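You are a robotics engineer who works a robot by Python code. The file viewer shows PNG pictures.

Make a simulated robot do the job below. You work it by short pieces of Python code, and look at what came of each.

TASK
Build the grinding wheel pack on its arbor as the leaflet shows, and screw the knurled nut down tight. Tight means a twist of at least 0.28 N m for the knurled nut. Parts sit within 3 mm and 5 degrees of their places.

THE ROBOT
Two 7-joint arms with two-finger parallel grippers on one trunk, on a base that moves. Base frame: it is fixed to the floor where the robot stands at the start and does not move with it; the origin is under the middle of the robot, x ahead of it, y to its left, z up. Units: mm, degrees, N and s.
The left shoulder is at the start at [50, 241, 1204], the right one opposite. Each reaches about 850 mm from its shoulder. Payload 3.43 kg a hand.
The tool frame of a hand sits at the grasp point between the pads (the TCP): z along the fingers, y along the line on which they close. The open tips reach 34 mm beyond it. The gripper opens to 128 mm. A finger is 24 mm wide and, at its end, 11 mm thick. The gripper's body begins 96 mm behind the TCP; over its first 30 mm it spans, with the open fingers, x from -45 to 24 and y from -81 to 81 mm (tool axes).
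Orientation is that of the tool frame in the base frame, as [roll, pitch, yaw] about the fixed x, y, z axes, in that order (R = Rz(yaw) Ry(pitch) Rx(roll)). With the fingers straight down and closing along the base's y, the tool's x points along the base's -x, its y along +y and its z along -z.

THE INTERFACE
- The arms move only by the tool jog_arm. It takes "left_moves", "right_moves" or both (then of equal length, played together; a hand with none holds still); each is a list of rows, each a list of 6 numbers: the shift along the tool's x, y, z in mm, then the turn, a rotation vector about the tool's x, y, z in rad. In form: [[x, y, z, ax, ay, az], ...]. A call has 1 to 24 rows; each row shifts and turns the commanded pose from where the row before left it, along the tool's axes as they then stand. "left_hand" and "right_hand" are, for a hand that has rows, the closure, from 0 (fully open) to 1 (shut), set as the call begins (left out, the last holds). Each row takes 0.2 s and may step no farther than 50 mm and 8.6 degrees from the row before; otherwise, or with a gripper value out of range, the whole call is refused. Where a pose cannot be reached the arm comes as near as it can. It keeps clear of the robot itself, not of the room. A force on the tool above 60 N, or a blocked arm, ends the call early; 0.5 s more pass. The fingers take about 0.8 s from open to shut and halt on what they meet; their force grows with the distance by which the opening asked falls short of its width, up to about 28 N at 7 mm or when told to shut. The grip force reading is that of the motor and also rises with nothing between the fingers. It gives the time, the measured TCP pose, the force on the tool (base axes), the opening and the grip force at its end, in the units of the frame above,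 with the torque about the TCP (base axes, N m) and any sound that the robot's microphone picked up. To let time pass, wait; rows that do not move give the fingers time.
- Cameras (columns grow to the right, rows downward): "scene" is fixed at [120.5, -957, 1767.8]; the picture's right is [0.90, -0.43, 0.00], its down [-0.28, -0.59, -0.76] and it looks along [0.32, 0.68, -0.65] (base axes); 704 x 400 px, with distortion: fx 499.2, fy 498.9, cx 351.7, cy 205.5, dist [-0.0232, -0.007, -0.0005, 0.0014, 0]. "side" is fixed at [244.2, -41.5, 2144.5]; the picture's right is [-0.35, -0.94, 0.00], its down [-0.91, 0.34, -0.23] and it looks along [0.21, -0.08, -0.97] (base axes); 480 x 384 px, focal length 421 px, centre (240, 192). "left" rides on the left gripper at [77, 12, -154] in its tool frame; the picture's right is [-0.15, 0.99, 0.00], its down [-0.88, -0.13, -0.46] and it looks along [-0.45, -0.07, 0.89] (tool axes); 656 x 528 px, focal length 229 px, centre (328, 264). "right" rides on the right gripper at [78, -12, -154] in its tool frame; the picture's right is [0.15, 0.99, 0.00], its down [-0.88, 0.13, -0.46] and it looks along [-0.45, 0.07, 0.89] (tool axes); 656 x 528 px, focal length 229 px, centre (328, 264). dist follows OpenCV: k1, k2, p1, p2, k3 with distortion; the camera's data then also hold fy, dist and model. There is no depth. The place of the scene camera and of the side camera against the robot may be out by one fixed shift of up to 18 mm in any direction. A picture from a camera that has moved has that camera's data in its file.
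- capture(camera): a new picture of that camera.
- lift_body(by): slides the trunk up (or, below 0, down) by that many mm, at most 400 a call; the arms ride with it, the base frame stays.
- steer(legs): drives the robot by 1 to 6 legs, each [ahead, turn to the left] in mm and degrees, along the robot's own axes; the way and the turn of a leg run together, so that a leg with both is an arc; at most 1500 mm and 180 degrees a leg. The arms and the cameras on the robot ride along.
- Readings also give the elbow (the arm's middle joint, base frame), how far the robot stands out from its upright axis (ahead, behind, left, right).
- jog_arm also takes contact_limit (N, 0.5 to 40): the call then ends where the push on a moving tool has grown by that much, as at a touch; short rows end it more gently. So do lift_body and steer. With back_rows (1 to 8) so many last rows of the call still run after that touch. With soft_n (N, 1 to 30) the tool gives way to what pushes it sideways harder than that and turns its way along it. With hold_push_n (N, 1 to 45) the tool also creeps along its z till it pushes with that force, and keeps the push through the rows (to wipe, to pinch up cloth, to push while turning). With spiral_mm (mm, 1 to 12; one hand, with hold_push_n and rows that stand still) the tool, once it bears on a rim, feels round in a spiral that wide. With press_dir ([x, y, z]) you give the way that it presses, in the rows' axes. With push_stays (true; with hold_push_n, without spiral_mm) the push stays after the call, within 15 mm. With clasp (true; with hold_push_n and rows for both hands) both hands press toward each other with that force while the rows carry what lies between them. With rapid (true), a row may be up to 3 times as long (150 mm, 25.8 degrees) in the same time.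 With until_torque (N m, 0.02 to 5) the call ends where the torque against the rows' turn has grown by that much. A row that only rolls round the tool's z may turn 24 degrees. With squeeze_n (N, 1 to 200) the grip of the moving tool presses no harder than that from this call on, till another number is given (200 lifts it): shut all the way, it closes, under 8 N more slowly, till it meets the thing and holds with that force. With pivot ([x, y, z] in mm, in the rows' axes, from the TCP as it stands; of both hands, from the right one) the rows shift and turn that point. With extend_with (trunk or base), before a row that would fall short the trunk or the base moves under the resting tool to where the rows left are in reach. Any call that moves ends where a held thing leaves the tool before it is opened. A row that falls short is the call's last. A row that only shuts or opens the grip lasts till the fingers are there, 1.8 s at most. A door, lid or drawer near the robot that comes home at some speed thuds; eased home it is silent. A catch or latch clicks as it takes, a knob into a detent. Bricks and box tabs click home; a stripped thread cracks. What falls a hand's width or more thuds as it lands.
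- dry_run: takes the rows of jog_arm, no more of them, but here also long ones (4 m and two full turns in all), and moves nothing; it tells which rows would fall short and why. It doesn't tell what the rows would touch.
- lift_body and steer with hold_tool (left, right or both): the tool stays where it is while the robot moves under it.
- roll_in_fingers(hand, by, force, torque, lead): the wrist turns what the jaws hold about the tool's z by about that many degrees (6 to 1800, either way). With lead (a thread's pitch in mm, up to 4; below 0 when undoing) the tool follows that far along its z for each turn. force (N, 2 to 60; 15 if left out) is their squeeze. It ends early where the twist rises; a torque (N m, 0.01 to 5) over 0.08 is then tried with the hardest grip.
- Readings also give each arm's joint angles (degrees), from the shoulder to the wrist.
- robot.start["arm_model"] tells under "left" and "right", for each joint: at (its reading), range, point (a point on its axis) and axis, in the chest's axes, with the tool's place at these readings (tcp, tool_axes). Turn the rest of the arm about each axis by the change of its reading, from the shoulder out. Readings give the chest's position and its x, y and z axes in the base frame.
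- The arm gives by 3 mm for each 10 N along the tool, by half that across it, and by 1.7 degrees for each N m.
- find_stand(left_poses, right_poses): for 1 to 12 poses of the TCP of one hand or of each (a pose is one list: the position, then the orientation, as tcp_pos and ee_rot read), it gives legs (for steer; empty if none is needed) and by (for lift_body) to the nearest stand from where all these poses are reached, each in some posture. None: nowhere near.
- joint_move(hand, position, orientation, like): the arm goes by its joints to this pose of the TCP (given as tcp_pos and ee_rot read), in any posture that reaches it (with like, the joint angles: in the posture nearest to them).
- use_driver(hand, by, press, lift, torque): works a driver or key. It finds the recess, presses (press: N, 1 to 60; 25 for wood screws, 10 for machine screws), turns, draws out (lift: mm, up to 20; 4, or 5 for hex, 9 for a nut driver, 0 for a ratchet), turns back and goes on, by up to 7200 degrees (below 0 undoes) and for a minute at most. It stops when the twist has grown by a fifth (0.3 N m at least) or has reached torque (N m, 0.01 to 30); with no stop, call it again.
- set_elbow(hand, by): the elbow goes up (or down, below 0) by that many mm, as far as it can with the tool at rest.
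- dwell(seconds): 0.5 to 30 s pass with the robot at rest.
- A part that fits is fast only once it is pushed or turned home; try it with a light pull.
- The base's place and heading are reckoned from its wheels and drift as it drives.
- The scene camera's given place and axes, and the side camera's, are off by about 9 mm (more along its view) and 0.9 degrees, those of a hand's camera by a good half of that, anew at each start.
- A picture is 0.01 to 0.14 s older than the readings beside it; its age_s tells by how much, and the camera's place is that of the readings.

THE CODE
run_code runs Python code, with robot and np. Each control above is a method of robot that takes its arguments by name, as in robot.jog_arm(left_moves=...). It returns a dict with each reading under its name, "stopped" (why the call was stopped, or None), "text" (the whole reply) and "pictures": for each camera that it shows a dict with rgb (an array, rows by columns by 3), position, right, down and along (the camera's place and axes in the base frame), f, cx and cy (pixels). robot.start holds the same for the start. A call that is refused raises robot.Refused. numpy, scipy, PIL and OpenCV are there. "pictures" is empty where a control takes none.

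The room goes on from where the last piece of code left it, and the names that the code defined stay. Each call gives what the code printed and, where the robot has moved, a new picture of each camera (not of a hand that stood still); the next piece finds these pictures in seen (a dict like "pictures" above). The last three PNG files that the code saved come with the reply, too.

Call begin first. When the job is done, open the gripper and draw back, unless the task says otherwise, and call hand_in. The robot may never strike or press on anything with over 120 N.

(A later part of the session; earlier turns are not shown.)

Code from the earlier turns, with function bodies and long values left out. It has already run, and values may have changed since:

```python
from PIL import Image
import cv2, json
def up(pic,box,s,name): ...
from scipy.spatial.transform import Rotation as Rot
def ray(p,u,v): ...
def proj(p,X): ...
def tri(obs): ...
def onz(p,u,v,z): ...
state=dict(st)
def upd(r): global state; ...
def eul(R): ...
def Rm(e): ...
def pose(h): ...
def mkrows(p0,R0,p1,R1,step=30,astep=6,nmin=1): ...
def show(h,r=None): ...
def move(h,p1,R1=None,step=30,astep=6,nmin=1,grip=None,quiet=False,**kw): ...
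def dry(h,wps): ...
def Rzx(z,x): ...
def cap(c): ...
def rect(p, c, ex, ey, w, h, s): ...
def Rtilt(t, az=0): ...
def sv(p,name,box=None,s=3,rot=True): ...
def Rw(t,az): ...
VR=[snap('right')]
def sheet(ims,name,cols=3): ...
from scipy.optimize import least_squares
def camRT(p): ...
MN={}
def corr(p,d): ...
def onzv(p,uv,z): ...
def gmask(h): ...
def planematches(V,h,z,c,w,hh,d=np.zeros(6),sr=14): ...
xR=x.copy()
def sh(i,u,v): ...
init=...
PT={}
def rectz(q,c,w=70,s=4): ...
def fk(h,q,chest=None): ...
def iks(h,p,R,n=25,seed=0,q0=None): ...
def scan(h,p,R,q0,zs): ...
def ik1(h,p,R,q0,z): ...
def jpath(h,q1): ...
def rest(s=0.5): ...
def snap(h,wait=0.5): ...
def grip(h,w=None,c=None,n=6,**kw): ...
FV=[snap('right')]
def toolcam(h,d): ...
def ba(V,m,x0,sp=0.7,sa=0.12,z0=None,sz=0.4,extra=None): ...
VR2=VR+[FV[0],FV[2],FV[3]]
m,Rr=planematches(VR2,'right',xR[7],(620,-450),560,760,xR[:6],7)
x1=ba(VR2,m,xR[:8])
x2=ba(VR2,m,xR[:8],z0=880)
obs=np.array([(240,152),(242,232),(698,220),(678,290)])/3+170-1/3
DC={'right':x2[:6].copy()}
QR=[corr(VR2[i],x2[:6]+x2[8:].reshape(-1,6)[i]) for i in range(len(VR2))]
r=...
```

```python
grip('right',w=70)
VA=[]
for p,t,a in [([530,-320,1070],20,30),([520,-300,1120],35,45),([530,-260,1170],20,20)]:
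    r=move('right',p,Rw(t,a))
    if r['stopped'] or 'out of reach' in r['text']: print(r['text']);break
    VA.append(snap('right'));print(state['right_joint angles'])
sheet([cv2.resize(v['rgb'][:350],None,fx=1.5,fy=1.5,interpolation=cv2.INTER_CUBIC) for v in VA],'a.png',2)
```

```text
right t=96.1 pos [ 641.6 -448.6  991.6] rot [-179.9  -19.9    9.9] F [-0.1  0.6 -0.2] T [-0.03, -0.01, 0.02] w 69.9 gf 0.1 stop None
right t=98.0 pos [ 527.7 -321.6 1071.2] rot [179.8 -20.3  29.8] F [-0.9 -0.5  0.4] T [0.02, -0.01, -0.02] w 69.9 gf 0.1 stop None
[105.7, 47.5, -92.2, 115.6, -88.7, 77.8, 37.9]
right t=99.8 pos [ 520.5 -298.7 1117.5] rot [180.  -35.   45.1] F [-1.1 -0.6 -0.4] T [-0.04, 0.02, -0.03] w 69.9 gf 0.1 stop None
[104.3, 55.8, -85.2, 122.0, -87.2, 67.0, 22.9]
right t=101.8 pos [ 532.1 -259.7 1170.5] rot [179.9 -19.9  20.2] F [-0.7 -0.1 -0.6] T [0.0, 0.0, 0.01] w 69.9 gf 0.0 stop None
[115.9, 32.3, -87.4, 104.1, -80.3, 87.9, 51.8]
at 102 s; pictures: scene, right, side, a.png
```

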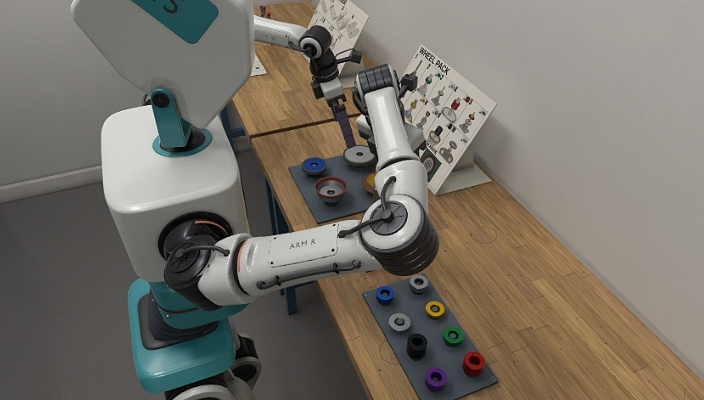

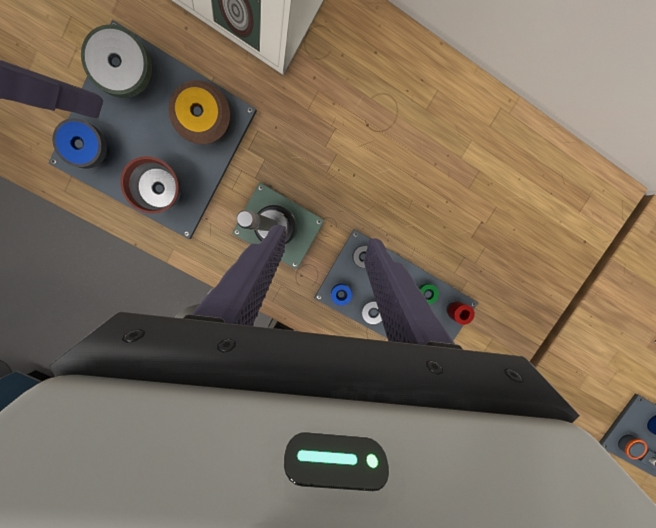

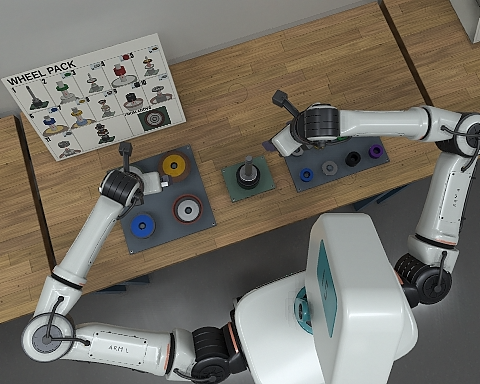

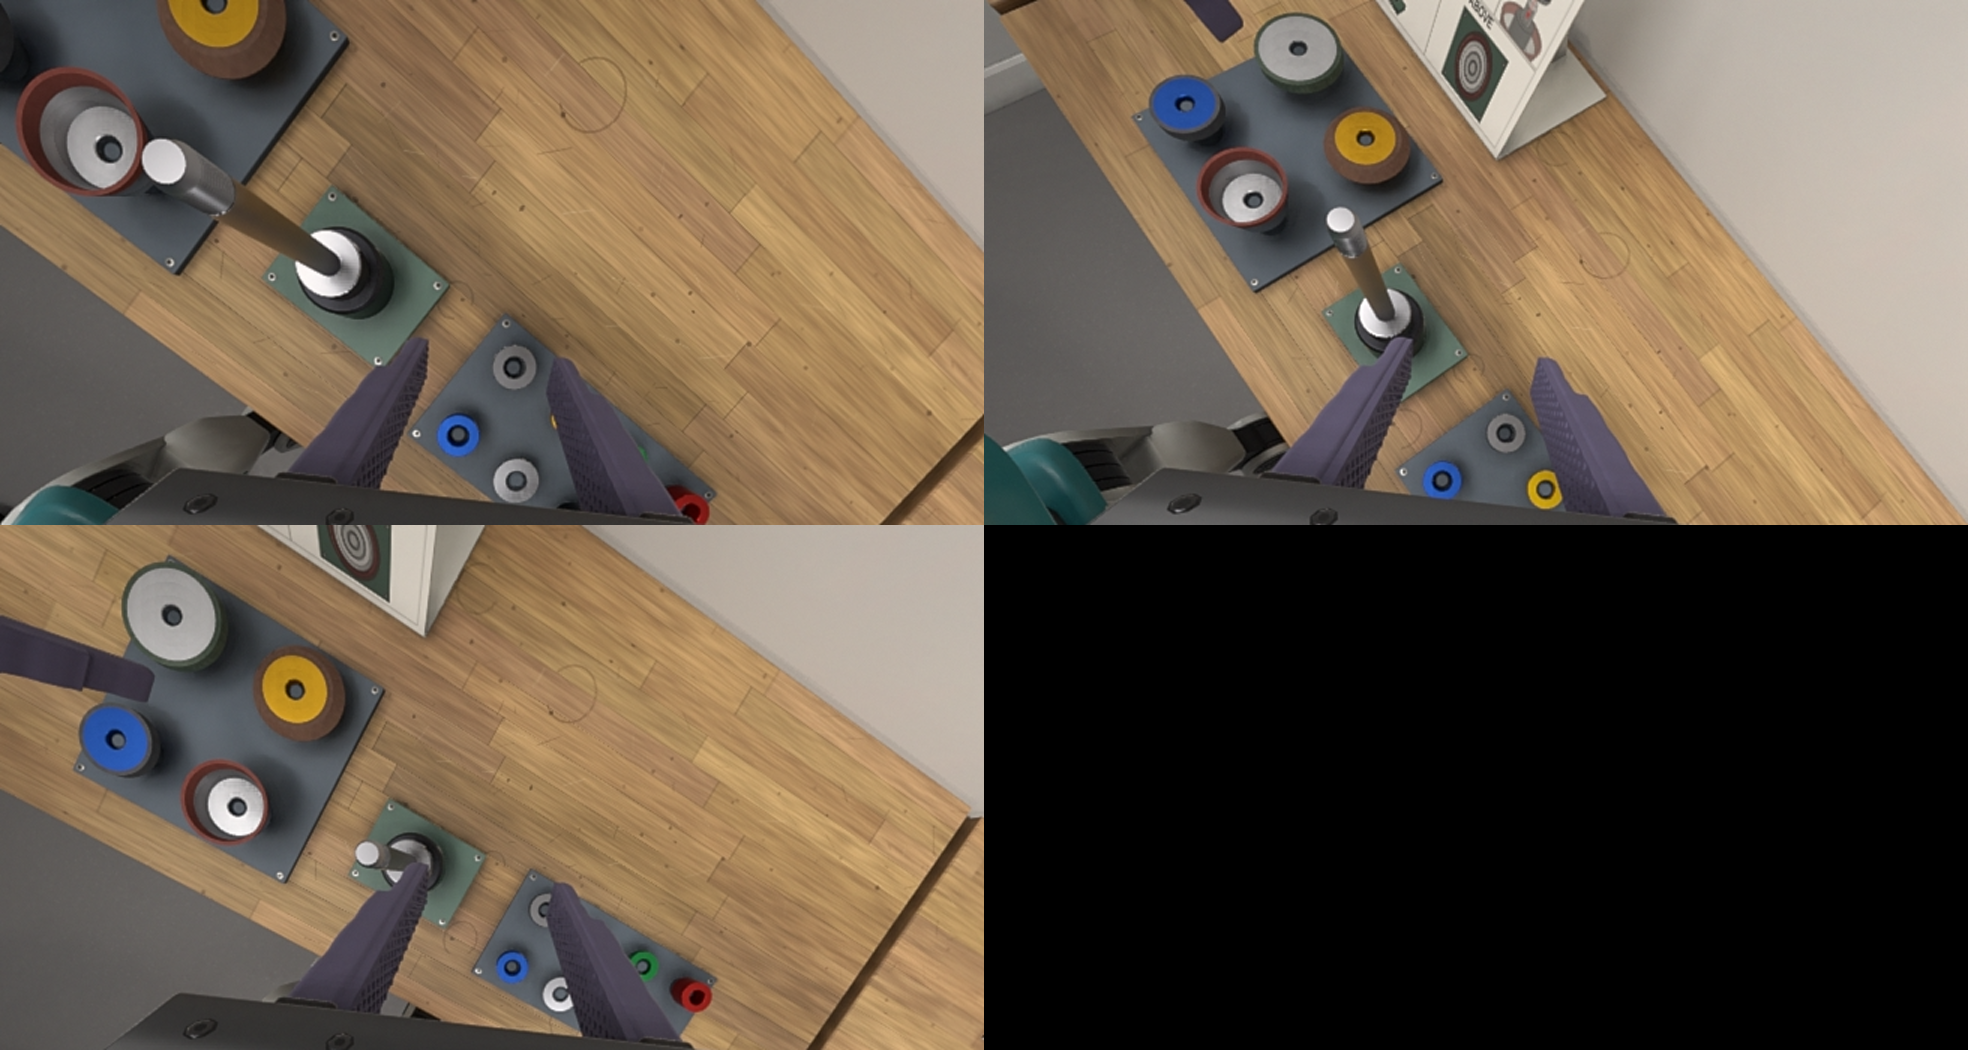

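```python
QA=[corr(v,DC['right']) for v in VA]
def sa(i,u,v):return (QA[i],(u-984*(i%2)+.5)/1.5-.5,(v-525*(i//2)+.5)/1.5-.5)
print('tip',*tri([sa(0,164,161),sa(1,1340.5,219),sa(2,367,853)]))
print('shoulder',*tri([sa(0,329,263),sa(1,1385,313),(QR[2],1460-1312,59),(QR[9],255,1153-1050),(QR[0],41,190)]))
for nm,o in {'s1':[sa(0,332,196.5),sa(1,1398,270),sa(2,391,807)],'s2':[sa(0,437,286),sa(1,1459,353),sa(2,478,857.5)],'s3':[sa(0,272,276.5),sa(1,1329,313.5),sa(2,355,874)],'s4':[sa(0,378,361),sa(2,442,922)],
 'white':[sa(1,1298,48),sa(2,172,615)],'dish':[sa(0,216,3),sa(1,1365.5,138.5),sa(2,295.5,690)],'cup':[sa(0,109,149),sa(1,1253,199),sa(2,237,806)],'bluew':[sa(1,1186,104),sa(2,116,739)]}.items():print(nm,*tri(o))
```

```text
tip [ 526.  -173.4 1094.6] [0.6 0.1 0.6]
shoulder [ 525.2 -170.8  947. ] [0.5 0.5 1.5 3.7 2. ]
s1 [ 574.  -113.9  892.6] [0.6 0.1 0.7]
s2 [ 570.1 -236.5  890.1] [1.4 0.4 1.2]
s3 [ 479.7 -109.3  889.3] [0.6 0.6 0.3]
s4 [ 476.7 -234.1  894.2] [0.3 0.3]
white [638.8 161.1 922.7] [0.3 0.3]
dish [634.6  24.4 918.2] [1.2 0.8 0.7]
cup [490.7  28.3 921.4] [0.9 0.5 1. ]
bluew [495.8 167.2 921.1] [0. 0.]
at 102 s; pictures: none, as the robot has not moved
```

```python
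AR=np.array([526,-172.7]);ZT=1094.6;ZS=947
def tcpfor(xy,z,az,s=9):
    a=np.radians(az);return np.array([xy[0]-s*np.cos(a),xy[1]-s*np.sin(a),z])
VB=[]
for z in (1180,1140):
    r=move('right',tcpfor(AR,z,20),Rw(20,20),step=15)
    VB.append(snap('right'));print(state['right_joint angles'])
ims=[]
def ring(im,c,r,s,col=(255,0,255)):
    h=im.shape[0];cv2.circle(im,(int((h/2+c[0]*s)*16),int((h/2+c[1]*s)*16)),int(r*s*16),col,1,cv2.LINE_AA,4)
for v in VB+VA[:2]:
    q=corr(v,DC['right'])
    im=rectz(q,[*AR,ZT],40,12).copy();ring(im,(0,0),7,12);ring(im,(0,0),10,12);ims.append(im)
for v in VB+VA[:2]:
    q=corr(v,DC['right'])
    im=rectz(q,[*AR,ZS],120,4).copy();ring(im,(0,0),25,4);ims.append(im)
sheet(ims,'a.png',4)
```

```text
right t=103.9 pos [ 516.3 -175.2 1180.6] rot [179.8 -20.   20.2] F [-0.4  0.7 -0.6] T [0.04, 0.03, -0.01] w 69.9 gf 0.1 stop None
[118.6, 18.0, -87.3, 97.3, -78.7, 87.4, 59.2]
right t=105.3 pos [ 517.  -176.7 1139. ] rot [-179.7  -19.7   19.7] F [ 0.8 -0.5 -0.6] T [0.01, 0.0, -0.02] w 69.9 gf 0.0 stop None
[115.1, 19.0, -89.8, 101.2, -82.3, 83.9, 62.2]
at 106 s; pictures: scene, right, side, a.png
```

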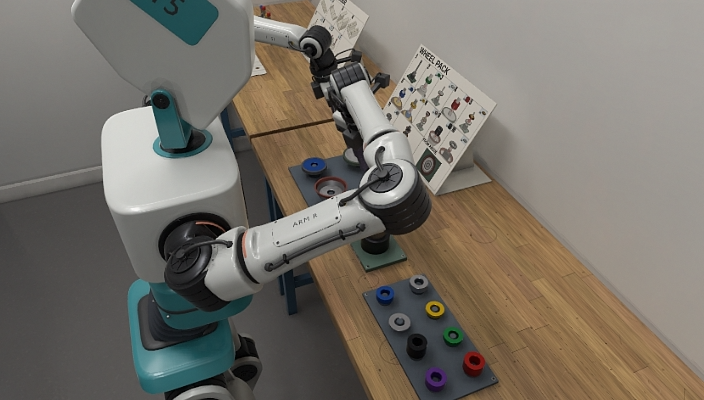

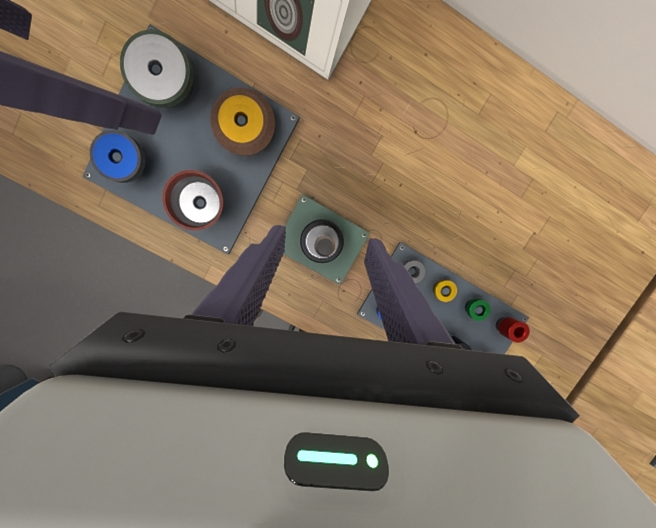

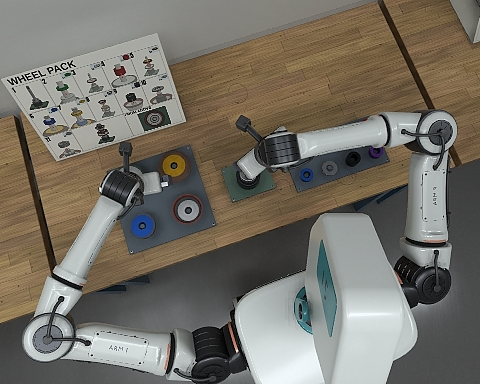

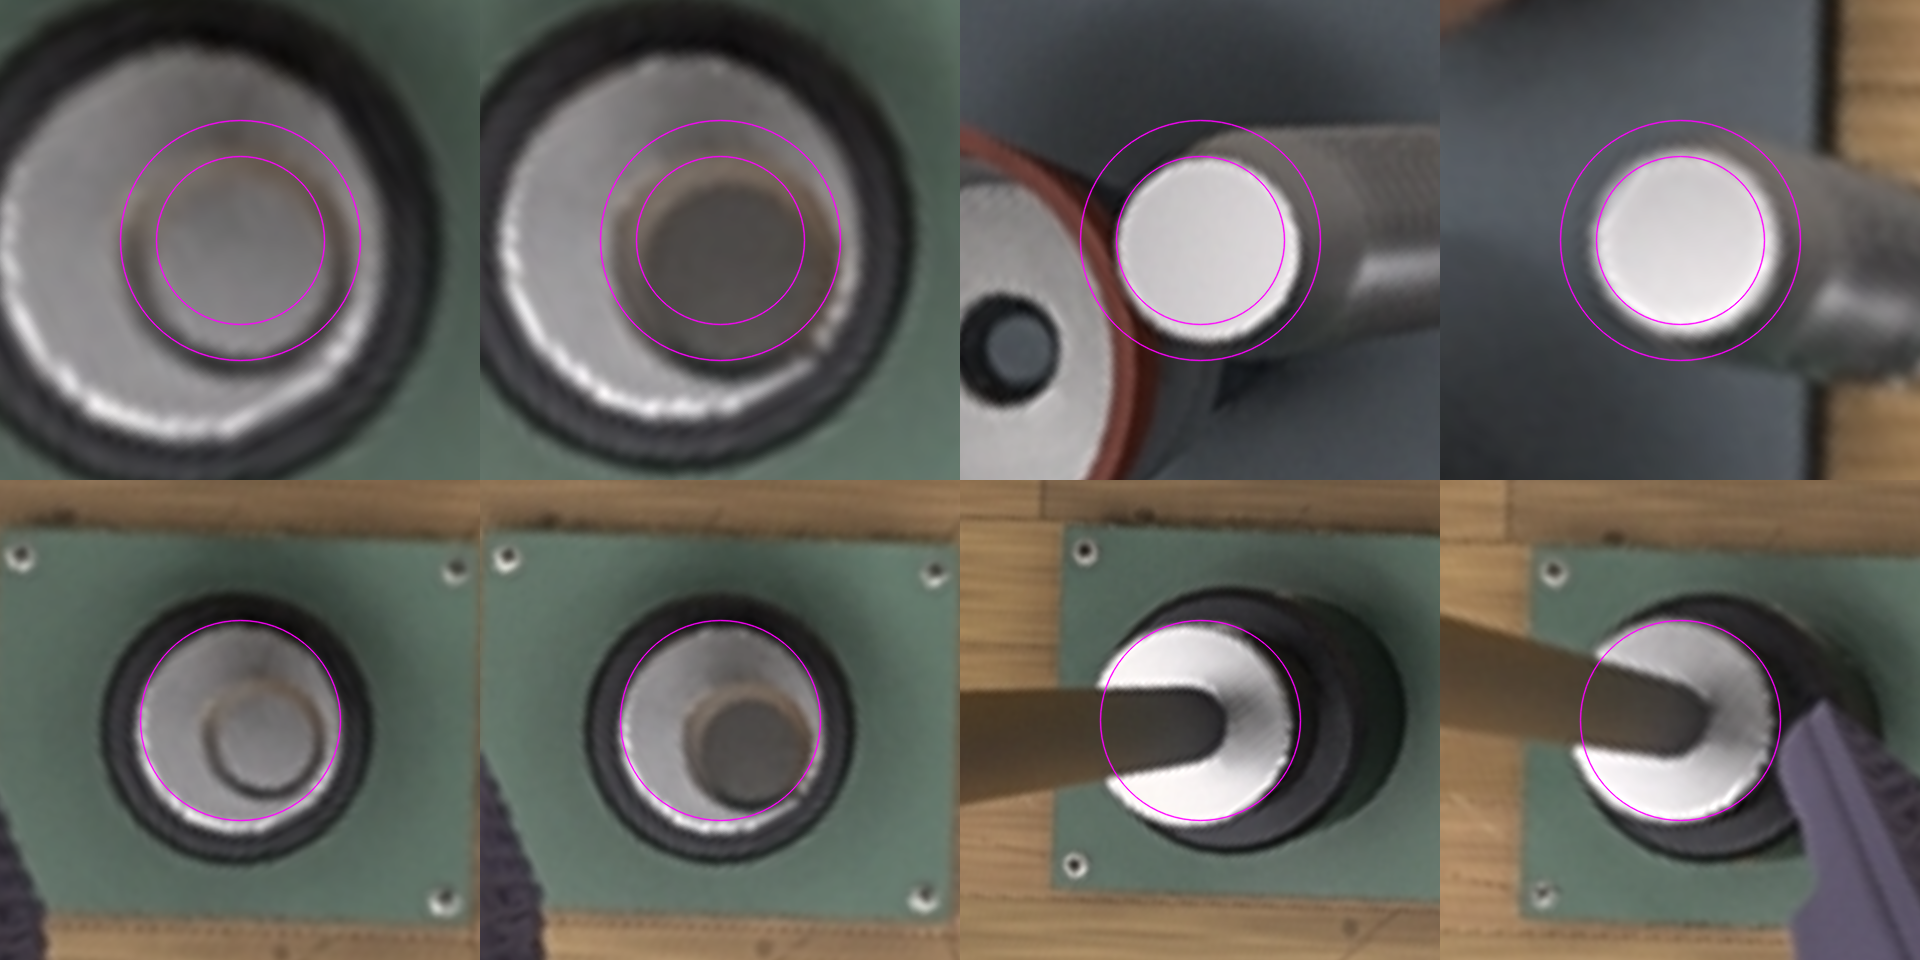

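```python
AR=np.array([524.3,-172.8])
CMD={h:[*pose(h),1] for h in('left','right')}
def applyrows(p,R,rows):
    for r in rows:
        p=p+R@np.array(r[:3]);R=R@Rot.from_rotvec(r[3:]).as_matrix()
    return p,R
def jog(h,rows,**kw):
    p,R,n=CMD[h];r=upd(robot.jog_arm(**{h+'_moves':rows},**kw))
    pm,Rq=pose(h);p1,R1=applyrows(p,R,rows)
    special=any(k in kw for k in('soft_n','hold_push_n'))
    bad=r['stopped'] or 'out of reach' in r['text']
    if bad and not r['stopped']:print([l for l in r['text'].split('\n') if 'out of reach' in l])
    if bad or special or np.linalg.norm(pm-p1)>6:CMD[h]=[pm,Rq,1]
    elif np.any(np.abs(np.array(rows))>0) and np.linalg.norm(np.array(state[h+'_ft_force'])-[0,0,-LOAD[h]])<2.5:
        g=max(0.25,1/(n+1))
        CMD[h]=[p1+g*(pm-p1),R1@Rot.from_rotvec(g*Rot.from_matrix(R1.T@Rq).as_rotvec()).as_matrix(),n+1]
    else:CMD[h]=[p1,R1,n]
    for l in r['text'].split('\n'):
        if 'sound' in l or 'heard' in l or 'microph' in l:print('   >>',l)
    r['bad']=bool(bad)
    return r
LOAD={'left':0,'right':0}
def move(h,p1,R1=None,step=30,astep=6,nmin=1,quiet=False,hold=1,**kw):
    p0,R0,_=CMD[h]
    if R1 is None:R1=R0
    rows=mkrows(p0,R0,np.array(p1,float),R1,step,astep,nmin)+[[0.]*6]*hold
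    for i in range(0,len(rows),24):
        r=jog(h,rows[i:i+24],**kw)
        if r['bad']:break
    if not quiet:show(h)
    return r
def rel(h,d,**kw):return move(h,CMD[h][0]+np.array(d,float),**kw)
def grip(h,w=None,c=None,n=6,**kw):
    if c is None:c=1-w/128
    r=jog(h,[[0.]*6]*n,**{h+'_hand':float(c)},**kw);show(h);return r
def camtcp(h,v):
    Rc,pc=camRT(v);Rt=Rc@MN[h][0].T;return pc-Rt@MN[h][1],Rt
def view(h,wait=0.5):
    # picture whose camera pose is tied to the tracked tool pose
    v=snap(h,wait);p,R,_=CMD[h];q=dict(v);Rc=R@MN[h][0]
    q['position']=p+R@MN[h][1];q['right'],q['down'],q['along']=Rc.T
    q=corr(q,DC[h]);q['cp']=p.copy();q['cR']=R.copy();q['raw']=v;return q
from scipy.ndimage import map_coordinates,gaussian_filter1d
def fitc(q,c,r,dr=3,angs=None,fixr=False,sign=0,its=2):
    c=np.array(c,float);img=q['rgb'].astype(float)
    if angs is None:angs=np.arange(0,360,5)
    a=np.radians(angs)
    for it in range(its):
        rs=np.arange(r-dr,r+dr+.01,.1)
        P=np.stack([c[0]+np.outer(np.cos(a),rs),c[1]+np.outer(np.sin(a),rs),np.full((len(a),len(rs)),c[2])],-1)
        uv=proj(q,P.reshape(-1,3))
        I=np.stack([map_coordinates(img[...,k],[uv[:,1],uv[:,0]],order=3,mode='nearest') for k in range(3)],-1).reshape(len(a),len(rs),3)
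        G=gaussian_filter1d(I,3,axis=1,order=1,mode='nearest')
        g=np.linalg.norm(G,axis=2) if sign==0 else sign*G.sum(2)
        j=g.argmax(1);E=P[np.arange(len(a)),j,:2];w=np.clip(g.max(1)/np.median(g.max(1)),0,1)
        s=least_squares(lambda x:w*(np.linalg.norm(E-x[:2],axis=1)-(r if fixr else x[2])),[c[0],c[1],r],loss='cauchy',f_scale=0.25)
        c[:2]=s.x[:2];r=r if fixr else s.x[2];dr=min(dr,2)
    return c,round(float(r),2),round(float(np.median(np.abs(s.fun))),2)
def ov(q,c,rs,w=64,s=8,extra=()):
    im=rectz(q,c,w,s).copy()
    for r in rs:ring(im,(0,0),r,s)
    for e,r in extra:ring(im,(-(e[1]-c[1]),-(e[0]-c[0])),r,s,(0,255,255))
    return im
PT['green'][2]=910;PT['yellow'][2]=908;PT['washer'][2]=904;PT['blue'][2]=914;PT['red'][2]=922;PT['nut'][2]=916;PT['black'][2]=928
move('right',[520,-300,1160],Rw(20,20))
move('right',tcpfor(PT['green'],1050,20),Rw(20,20))
grip('right',w=58)
move('right',tcpfor(PT['green'],965,20),Rw(20,20),step=15)
q=view('right')
c,r_,e=fitc(q,PT['green'],20);print(c,r_,e,fitc(q,c,10.3,2),CMD['right'][0],camtcp('right',q['raw'])[0],state['right_joint angles'])
Image.fromarray(ov(q,c,[20,10.3])).save('a.png')
```

```text
right t=107.3 pos [ 520.1 -299.7 1160.4] rot [179.9 -20.2  19.9] F [ 0.6  1.5 -0.5] T [-0.01, -0.01, -0.01] w 69.9 gf 0.0 stop None
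right t=109.4 pos [ 537.3 -493.7 1050.3] rot [179.9 -20.2  19.9] F [-0.3  0.5 -1. ] T [0.01, -0.03, 0.0] w 69.9 gf 0.0 stop None
right t=111.1 pos [ 537.3 -493.7 1050.3] rot [179.9 -20.2  19.9] F [ 0.8 -0.2  0.6] T [0.03, 0.03, 0.0] w 58.0 gf 0.0 stop None
right t=112.7 pos [ 536.5 -494.6  964.2] rot [179.9 -20.2  19.9] F [-0.9  0.1  0.3] T [-0.01, 0.0, 0.01] w 58.0 gf 0.1 stop None
[ 547.6 -489.9  910. ] 19.73 0.13 (array([ 547.7, -490.2,  910. ]), 10.26, 0.32) [ 537.4 -494.3  964.8] [ 535.2 -496.2  964.2] [95.1, 71.9, -99.8, 113.8, -98.2, 66.2, 22.2]
at 113 s; pictures: scene, right, side, a.png
```

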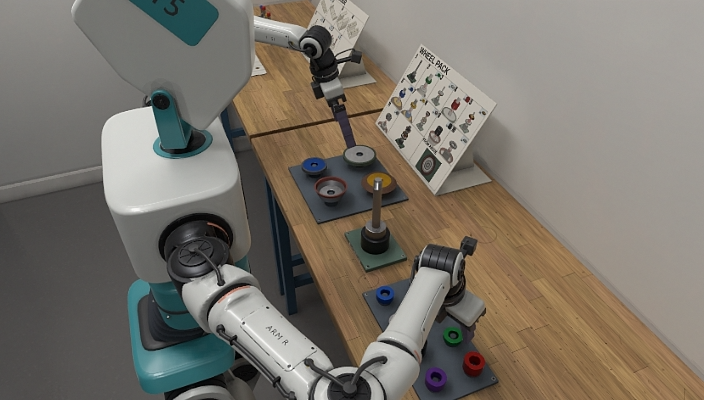

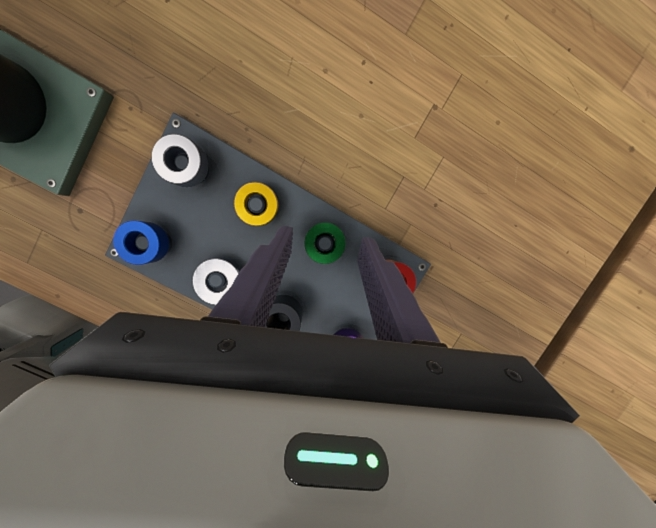

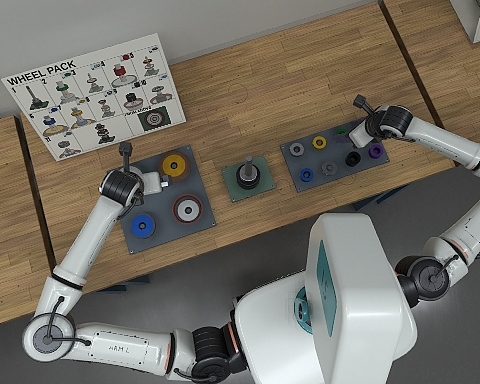

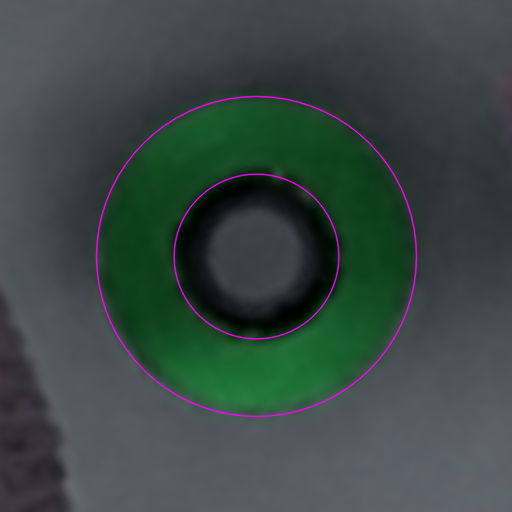

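```python
def avgmount(h,V):
    Rs=Rot.from_matrix([v['tR'].T@camRT(v)[0] for v in V]).mean().as_matrix()
    ps=np.array([v['tR'].T@(camRT(v)[1]-v['tp']) for v in V]);print(ps.mean(0),ps.std(0),np.round(Rs.T,4).tolist())
    return Rs,ps.mean(0)
MN['right']=avgmount('right',VR+FV[1:]+VA+VB+[q['raw']])
print(proj(toolcam('right',DC['right']),[(12,-64,34),(-12,-64,34),(12,64,34),(-12,64,34)]).ravel(),obs.ravel())
q=view('right',0)
c,r_,e=fitc(q,PT['green'],20);print(c,r_,e)
# finger inner edges, as seen on the tip plane
tc=toolcam('right',DC['right'])
im=cv2.resize(q['rgb'][200:300,260:400],None,fx=10,fy=10,interpolation=cv2.INTER_CUBIC)
im=np.clip(im.astype(float)*1.6,0,255).astype(np.uint8)
w=state['right_grip_width']/2
for sy in(-1,1):
    uv=(proj(tc,[(12,sy*w,-20),(12,sy*w,34),(-12,sy*w,34),(-12,sy*w,-20)])-[260,200]+.5)*10
    cv2.polylines(im,[uv.astype(np.int32)],False,(255,255,0),1)
Image.fromarray(im).save('a.png')
```

```text
[  77.4  -11.  -155. ] [0.7 0.8 0.8] [[0.1458, 0.9893, -0.0001], [-0.8808, 0.1298, -0.4554], [-0.4506, 0.0665, 0.8903]]
[249.9 218.8 250.2 245.8 401.8 239.9 394.2 264.7] [249.7 220.3 250.3 247.  402.3 243.  395.7 266.3]
[ 547.4 -490.7  910. ] 19.7 0.16
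at 113 s; pictures: a.png
```

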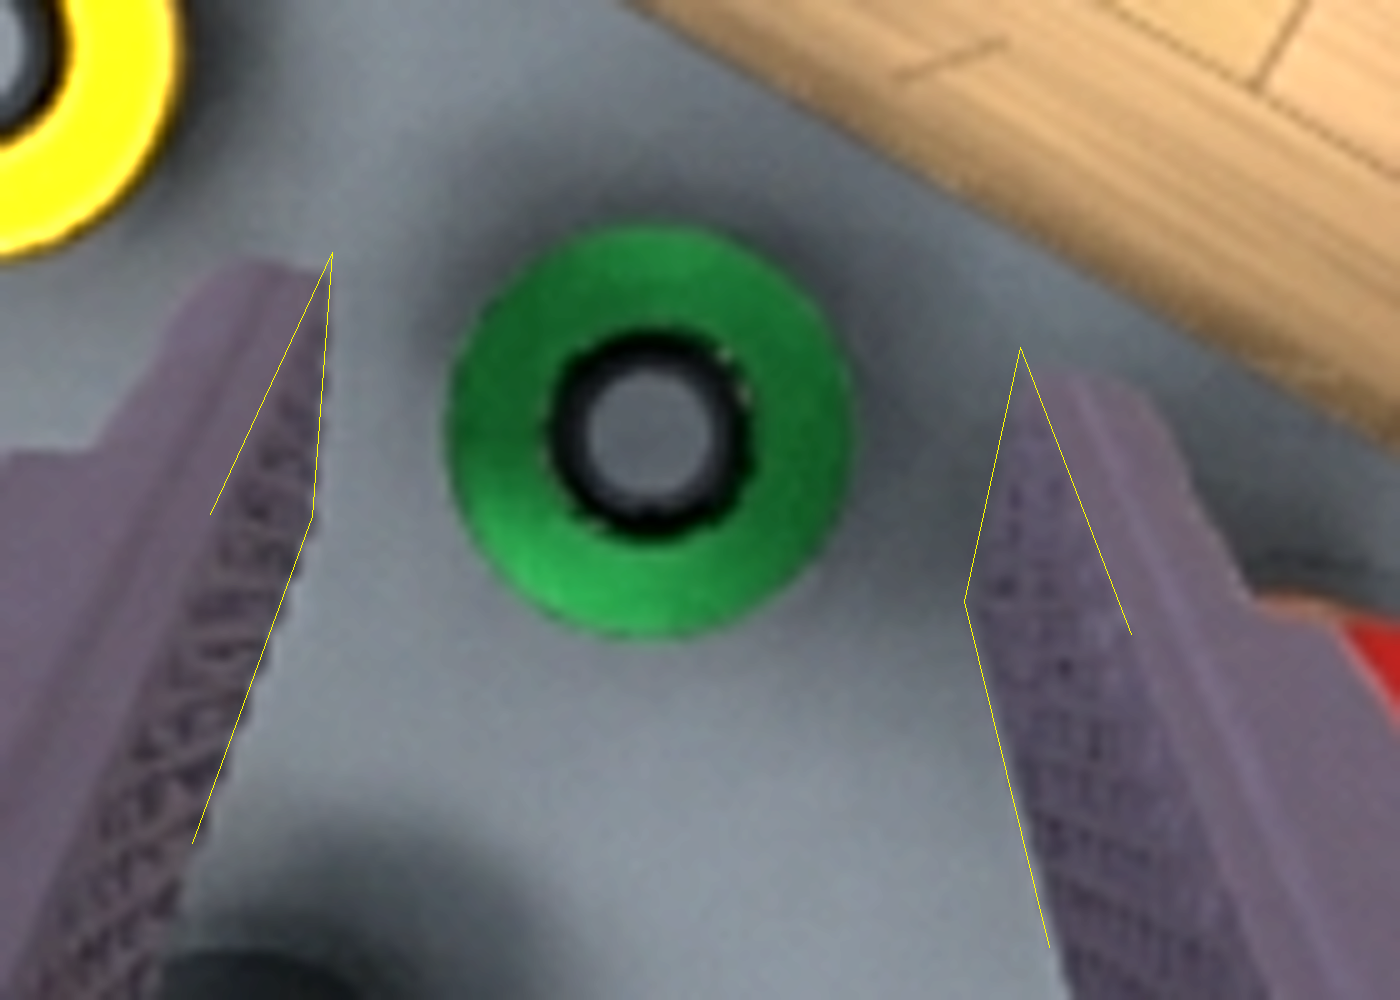

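```python
def pick(h,c,zt,az,t=20,s=9,lift=45,**kw):
    R=Rw(t,az);p=tcpfor(c,zt,az,s)
    r=move(h,[p[0],p[1],CMD[h][0][2]],R,step=5,quiet=True)
    r=move(h,p,R,step=4,contact_limit=4)
    if r['bad']:return None
    grip(h,c=1,n=8,**kw)
    rest();show(h)
    return True
ok=pick('right',c,935.5,20)
if ok:
    q0=view('right',0)
    r=rel('right',[0,0,14],step=2)
    r=rel('right',[0,0,40],step=10)
    q=view('right')
    zt=CMD['right'][0][2]-935.5+910
    c2,r_,e=fitc(q,[*c[:2],zt],20,angs=np.r_[-30:70:4,150:250:4]);print(c2,r_,e,fitc(q,c2,10.3,2),CMD['right'][0])
    sheet([ov(q0,c,[20,10.3]),ov(q,c2,[20,10.3])],'a.png',2)
```

```text
right t=115.9 pos [ 538.8 -493.8  936. ] rot [179.9 -20.   19.8] F [-0.6  0.6 -0.4] T [-0.02, 0.0, 0.03] w 58.0 gf 0.0 stop None
right t=118.1 pos [ 538.3 -493.3  936.8] rot [-179.9  -19.8   19.9] F [-0.4  0.7 -0.2] T [0.01, 0.02, 0.0] w 38.5 gf 27.4 stop None
right t=118.6 pos [ 538.3 -493.3  936.8] rot [-179.9  -19.8   19.9] F [-0.3 -0.3 -0.5] T [0.0, -0.01, 0.0] w 38.5 gf 28.1 stop None
right t=120.5 pos [ 538.8 -494.   951.3] rot [-179.9  -19.8   20. ] F [-0.5 -0.1 -0.1] T [0.01, -0.03, -0.01] w 38.5 gf 28.2 stop None
right t=121.7 pos [ 539.4 -494.2  990. ] rot [-179.9  -19.8   20. ] F [-0.9  0.8  0.4] T [-0.01, 0.0, 0.02] w 38.5 gf 28.5 stop None
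[ 546.7 -491.4  964.5] 19.48 0.07 (array([ 546.9, -490.9,  964.5]), 9.81, 0.13) [ 539.  -493.9  990. ]
at 122 s; pictures: scene, right, side, a.png
```

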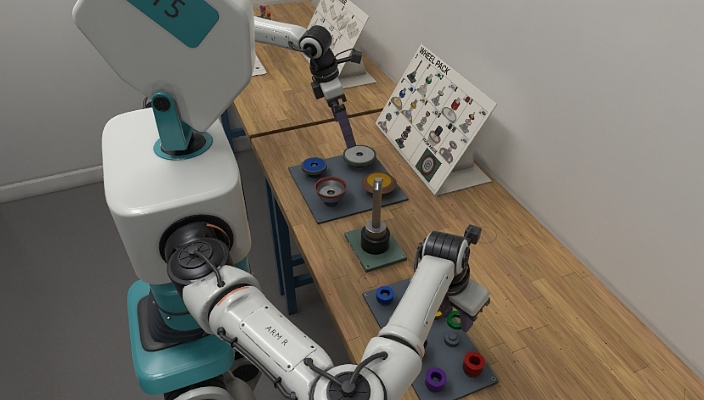

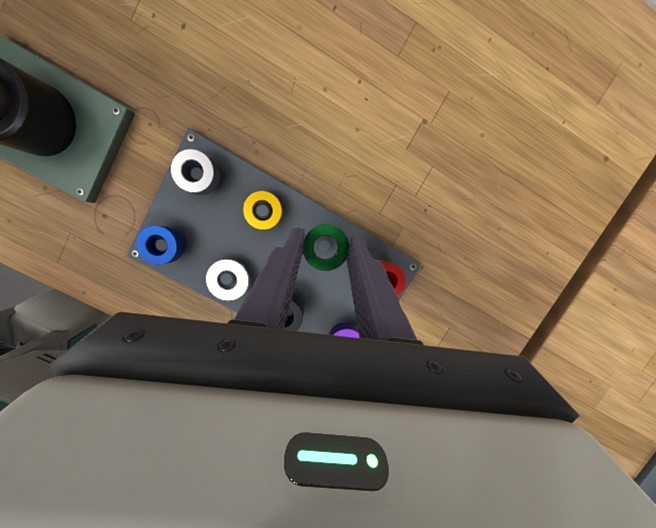

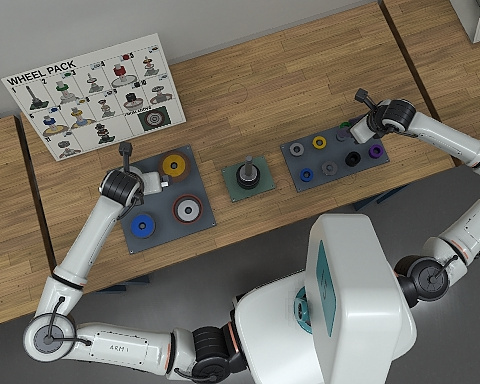

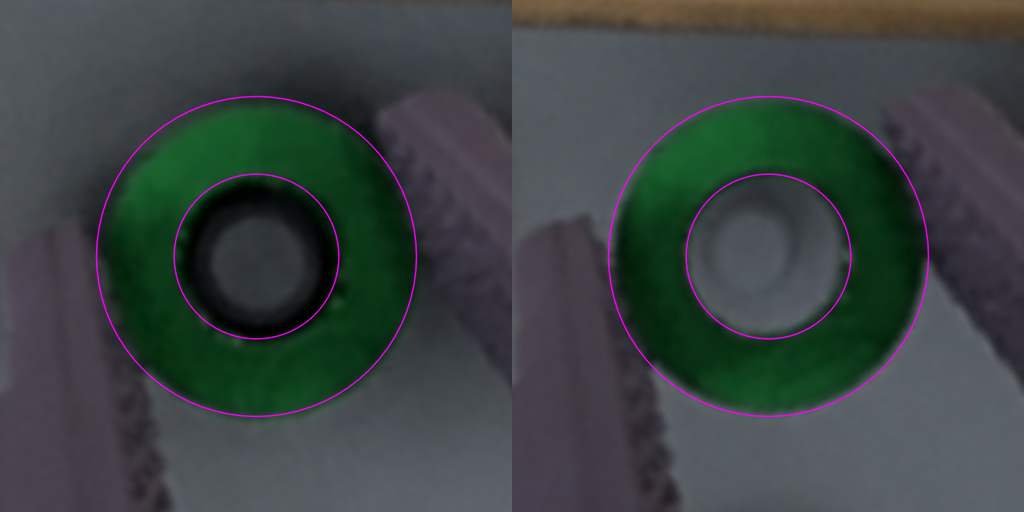

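```python
off=np.array([546.8,-491.1])-CMD['right'][0][:2]
move('right',[535,-440,1160],Rw(20,20))
move('right',[*(AR-off),1160],Rw(20,20),step=25)
move('right',[*(AR-off),1138],Rw(20,20),step=6)
q=view('right')
zt=CMD['right'][0][2]-25.5
ch,r_,e=fitc(q,[*AR,zt],19.5,angs=np.r_[-30:70:4,150:250:4]);print('part',ch,r_,e,CMD['right'][0])
for nm,z,rr in[('housing',932,34)]:print(nm,fitc(q,[*AR,z],rr,4))
sheet([ov(q,ch,[20,10.3],50,12),ov(q,[*AR,ZT],[7.5,10],50,12)],'a.png',2)
```

```text
right t=123.9 pos [ 535.4 -439.2 1160.1] rot [-179.9  -19.7   19.8] F [-0.8  0.   0. ] T [0.02, -0.01, -0.01] w 38.5 gf 27.2 stop None
right t=126.6 pos [ 516.  -175.4 1159.4] rot [-179.9  -20.2   19.8] F [ 0.1  0.7 -0.2] T [0.02, 0.0, 0.0] w 38.5 gf 27.9 stop None
right t=127.7 pos [ 515.9 -174.6 1137.8] rot [-179.9  -20.2   19.9] F [ 0.2 -0.4  0.3] T [0.02, 0.01, 0.01] w 38.5 gf 28.1 stop None
part [ 524.2 -172.7 1112.4] 19.58 0.09 [ 516.4 -175.4 1137.9]
housing (array([ 524.7, -173.7,  932. ]), 35.91, 0.25)
at 128 s; pictures: scene, right, side, a.png
```

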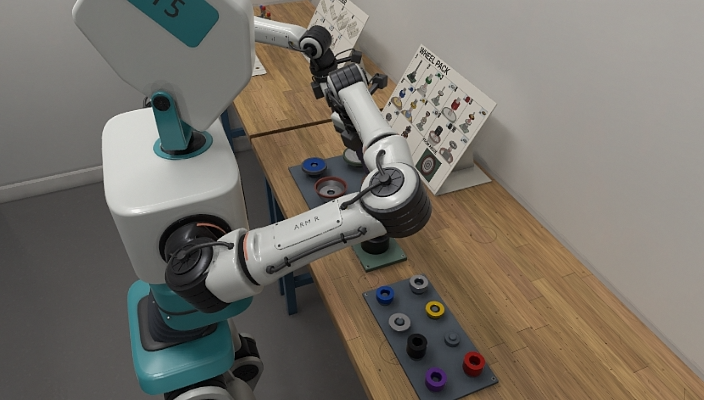

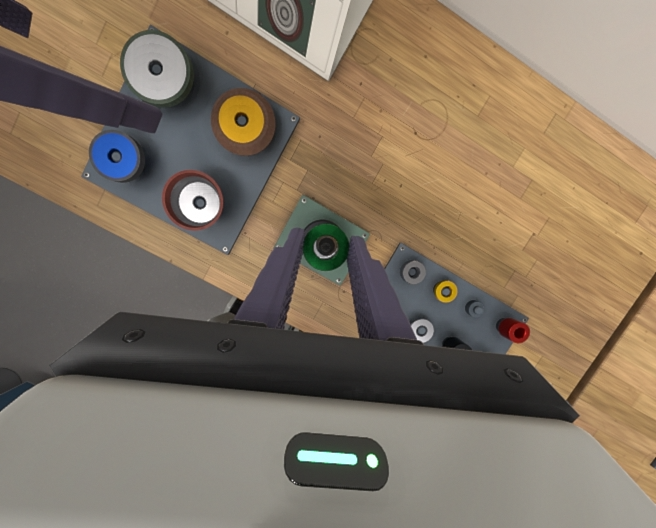

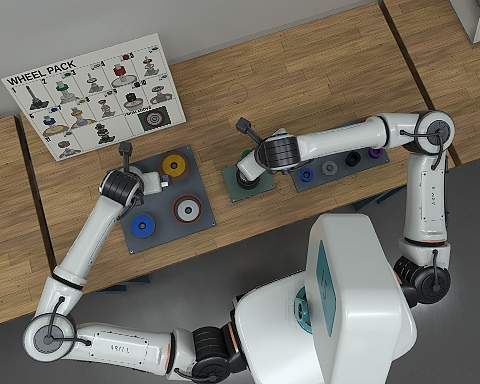

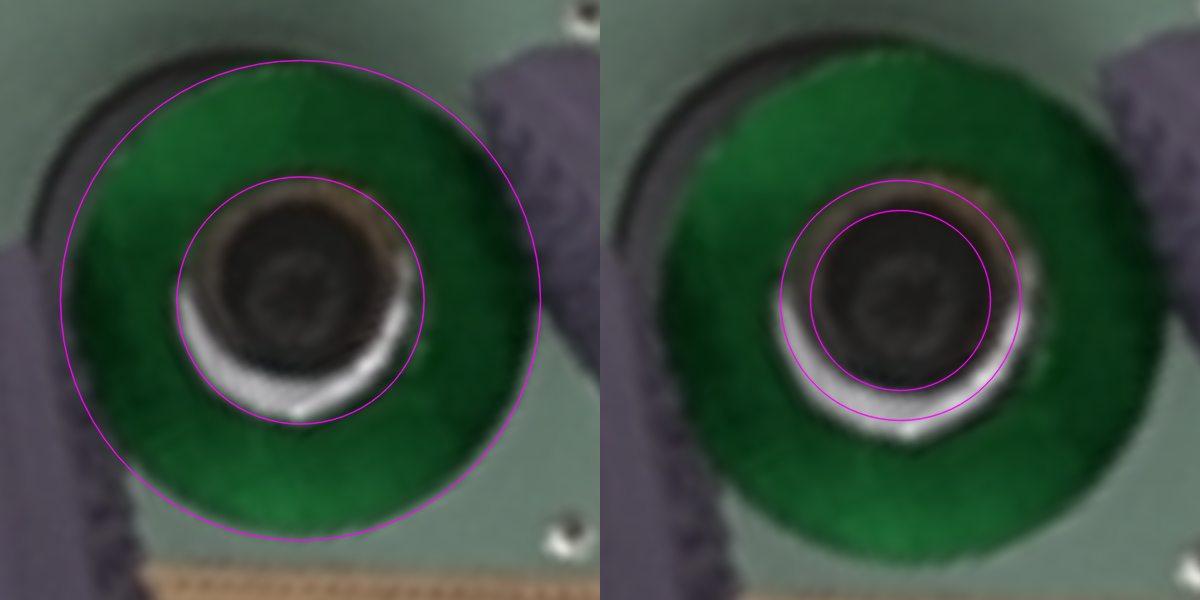

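```python
AR=np.array([525.0,-173.5])
rel('right',[*(AR-ch[:2]),0])
r=rel('right',[0,0,-24],step=1.5,contact_limit=4)
rest();show('right')
q=view('right',0);zt=CMD['right'][0][2]-25.5
ch,r_,e=fitc(q,[*AR,zt],19.5,angs=np.r_[-30:70:4,150:250:4]);print('part',ch,r_,e,CMD['right'][0])
sheet([ov(q,ch,[20,10.3],50,12),ov(q,[*AR,ZT],[7.5,10],50,12)],'a.png',2)
```

```text
right t=128.7 pos [ 517.  -175.4 1137.9] rot [-180.   -20.3   20. ] F [-1.2  1.1  0.3] T [0.01, -0.02, -0.03] w 38.5 gf 28.2 stop None
right t=132.3 pos [ 517.5 -176.8 1114.1] rot [-180.  -20.   20.] F [-0.4  2.2 -0.3] T [0.09, 0.01, 0.01] w 38.5 gf 27.6 stop None
right t=132.8 pos [ 517.5 -176.8 1114.1] rot [-180.  -20.   20.] F [-0.6  2.8  0.1] T [0.08, 0.01, 0.04] w 38.5 gf 28.1 stop None
part [ 525.1 -173.6 1088.5] 19.6 0.1 [ 517.2 -176.2 1114. ]
at 133 s; pictures: scene, right, side, a.png
```

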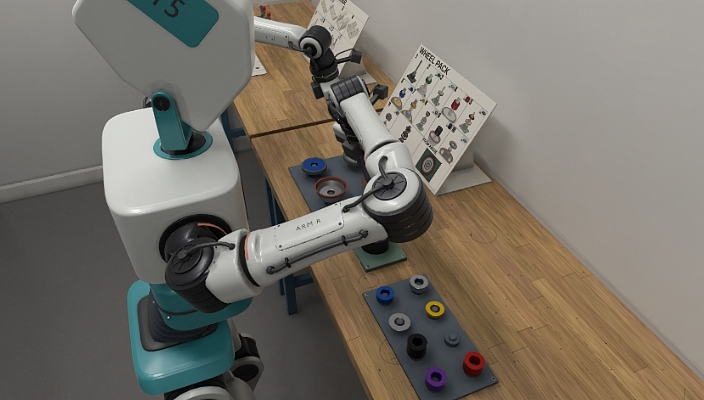

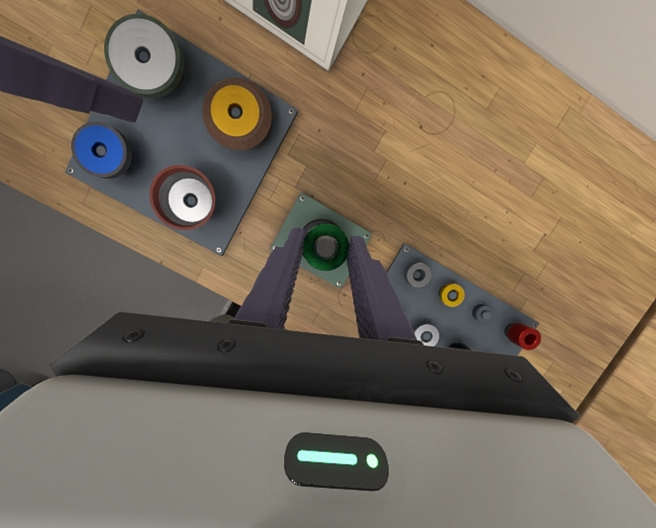

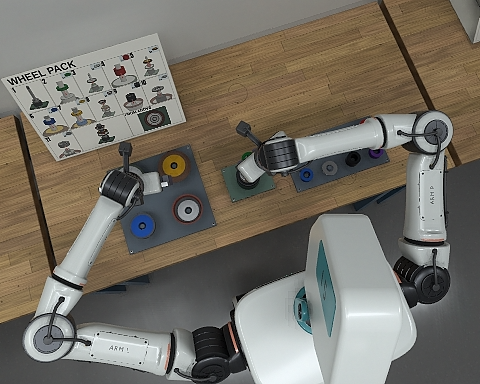

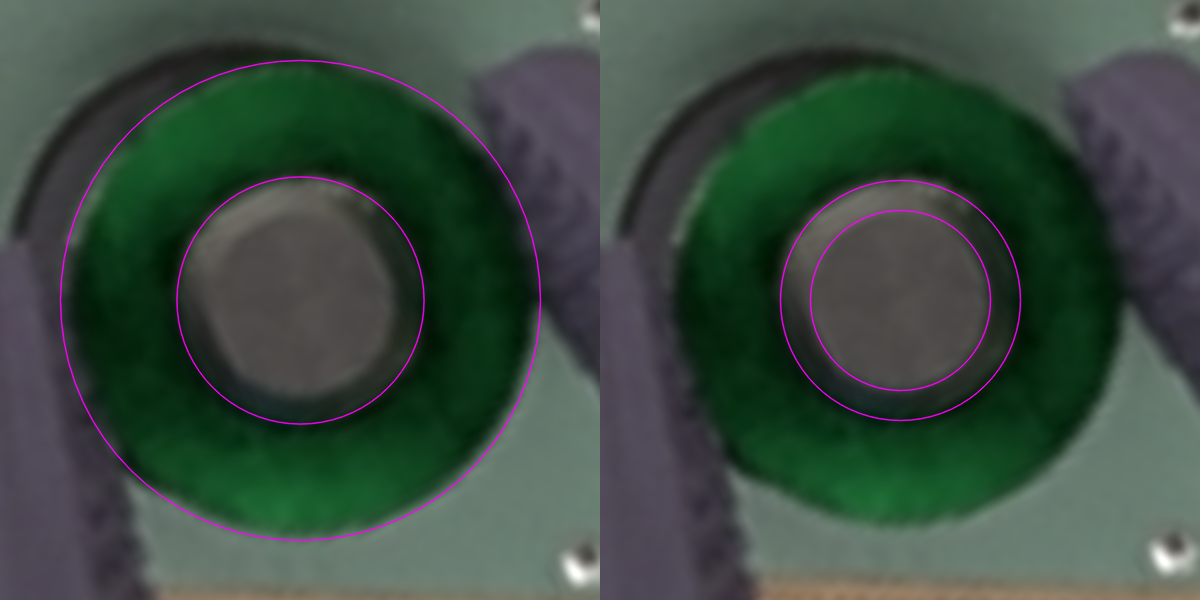

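```python
def slide(h,zend,chunk=14,step=2.5,lim=5,F0=(0,0,0)):
    while CMD[h][0][2]>zend+0.2:
        F=np.array(state[h+'_ft_force'])-F0
        lat=np.where(np.abs(F[:2])>0.8,F[:2]*0.17,0);lat=np.clip(lat,-1,1)
        dz=max(-chunk,zend-CMD[h][0][2])
        r=rel(h,[*lat,dz],step=step,contact_limit=lim,hold=3)
        if r['bad']:rest();show(h);return False
    return True
ok=slide('right',1000)
print(ok,state['right_joint angles'])
```

```text
right t=134.8 pos [ 518.5 -175.1 1099. ] rot [179.8 -20.   20. ] F [-1.   0.7 -0.3] T [0.0, -0.02, 0.0] w 38.5 gf 27.7 stop None
right t=136.8 pos [ 517.2 -177.2 1086.3] rot [179.8 -20.   20. ] F [ 0.1  1.  -1.1] T [0.04, 0.0, 0.02] w 38.5 gf 28.1 stop None
right t=138.8 pos [ 516.1 -176.5 1071.4] rot [180.  -20.1  20.1] F [1.2 2.6 0.5] T [0.06, -0.05, 0.03] w 38.5 gf 29.0 stop None
right t=140.8 pos [ 516.7 -174.6 1058.4] rot [179.7 -20.1  20.1] F [-0.1 -1.  -0.4] T [-0.01, 0.03, -0.05] w 38.5 gf 28.0 stop None
right t=142.8 pos [ 517.4 -174.6 1044.6] rot [179.9 -20.1  20. ] F [ 0.3 -1.3 -0.5] T [-0.01, 0.02, 0.0] w 38.5 gf 27.8 stop None
right t=144.8 pos [ 518.2 -174.8 1030.4] rot [179.9 -20.1  20. ] F [ 0.5 -0.2  0.4] T [-0.03, -0.01, 0.04] w 38.5 gf 28.1 stop None
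right t=146.8 pos [ 516.1 -175.2 1017.2] rot [179.8 -19.9  20. ] F [-0.3 -0.8 -0.9] T [0.0, -0.05, 0.02] w 38.5 gf 27.6 stop None
right t=148.8 pos [ 517.  -175.2 1002.1] rot [179.8 -20.2  20. ] F [-0.4  0.7 -1. ] T [0.01, -0.03, -0.03] w 38.5 gf 27.8 stop None
right t=149.8 pos [ 517.4 -175.  1000.5] rot [179.7 -20.1  20. ] F [-1.1  0.3 -0.1] T [0.06, 0.01, -0.01] w 38.5 gf 27.9 stop None
True [102.7, 18.6, -100.2, 108.6, -99.7, 73.4, 71.0]
at 150 s; pictures: scene, right, side
```

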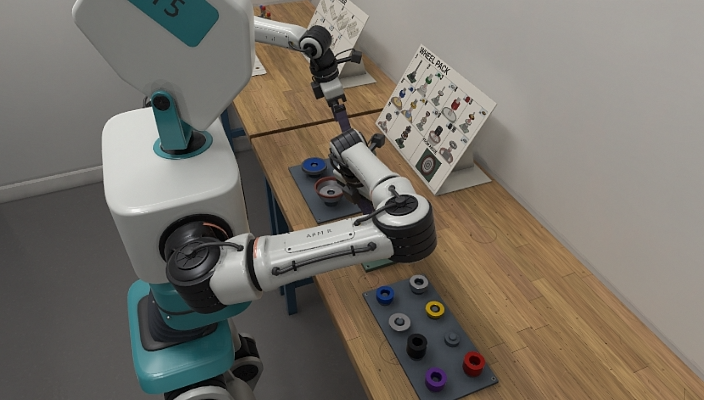

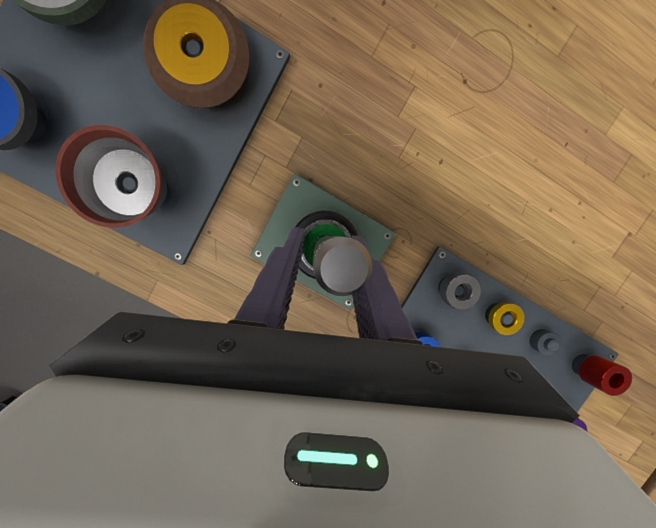

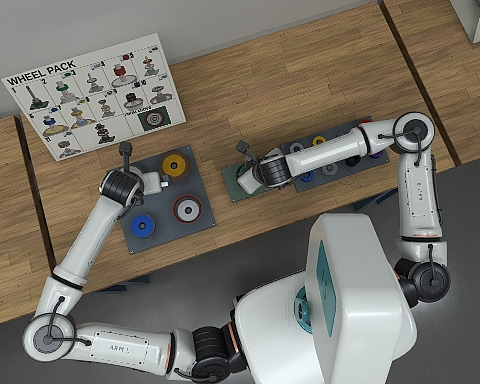

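```python
qq=view('right',0);print(fitc(qq,[*AR,ZT],7.5,1.5),CMD['right'][0])
ok=slide('right',975,chunk=25,step=1.2,lim=4)
print(ok,CMD['right'][0],camtcp('right',snap('right',0))[0])
```

```text
(array([ 524.8, -173.9, 1094.6]), 7.52, 0.02) [ 517.2 -175.2 1000.1]
right t=152.1 pos [ 515.2 -176.1  992.2] rot [179.9 -20.1  20. ] F [-0.4 -0.3  0.2] T [0.01, 0.02, 0.0] w 38.5 gf 27.7 stop stopped in row 9 (right hand): the force on the tool changed by as much as was asked; the commanded pose now lies on the row's line, as far along as the tool got
right t=152.6 pos [ 515.2 -176.1  992.2] rot [179.9 -20.1  20. ] F [-0.5  0.3  0. ] T [0.01, -0.01, 0.03] w 38.5 gf 28.0 stop None
False [ 515.2 -176.1  992.2] [ 516.1 -175.5  991.9]
at 153 s; pictures: scene, right, side
```

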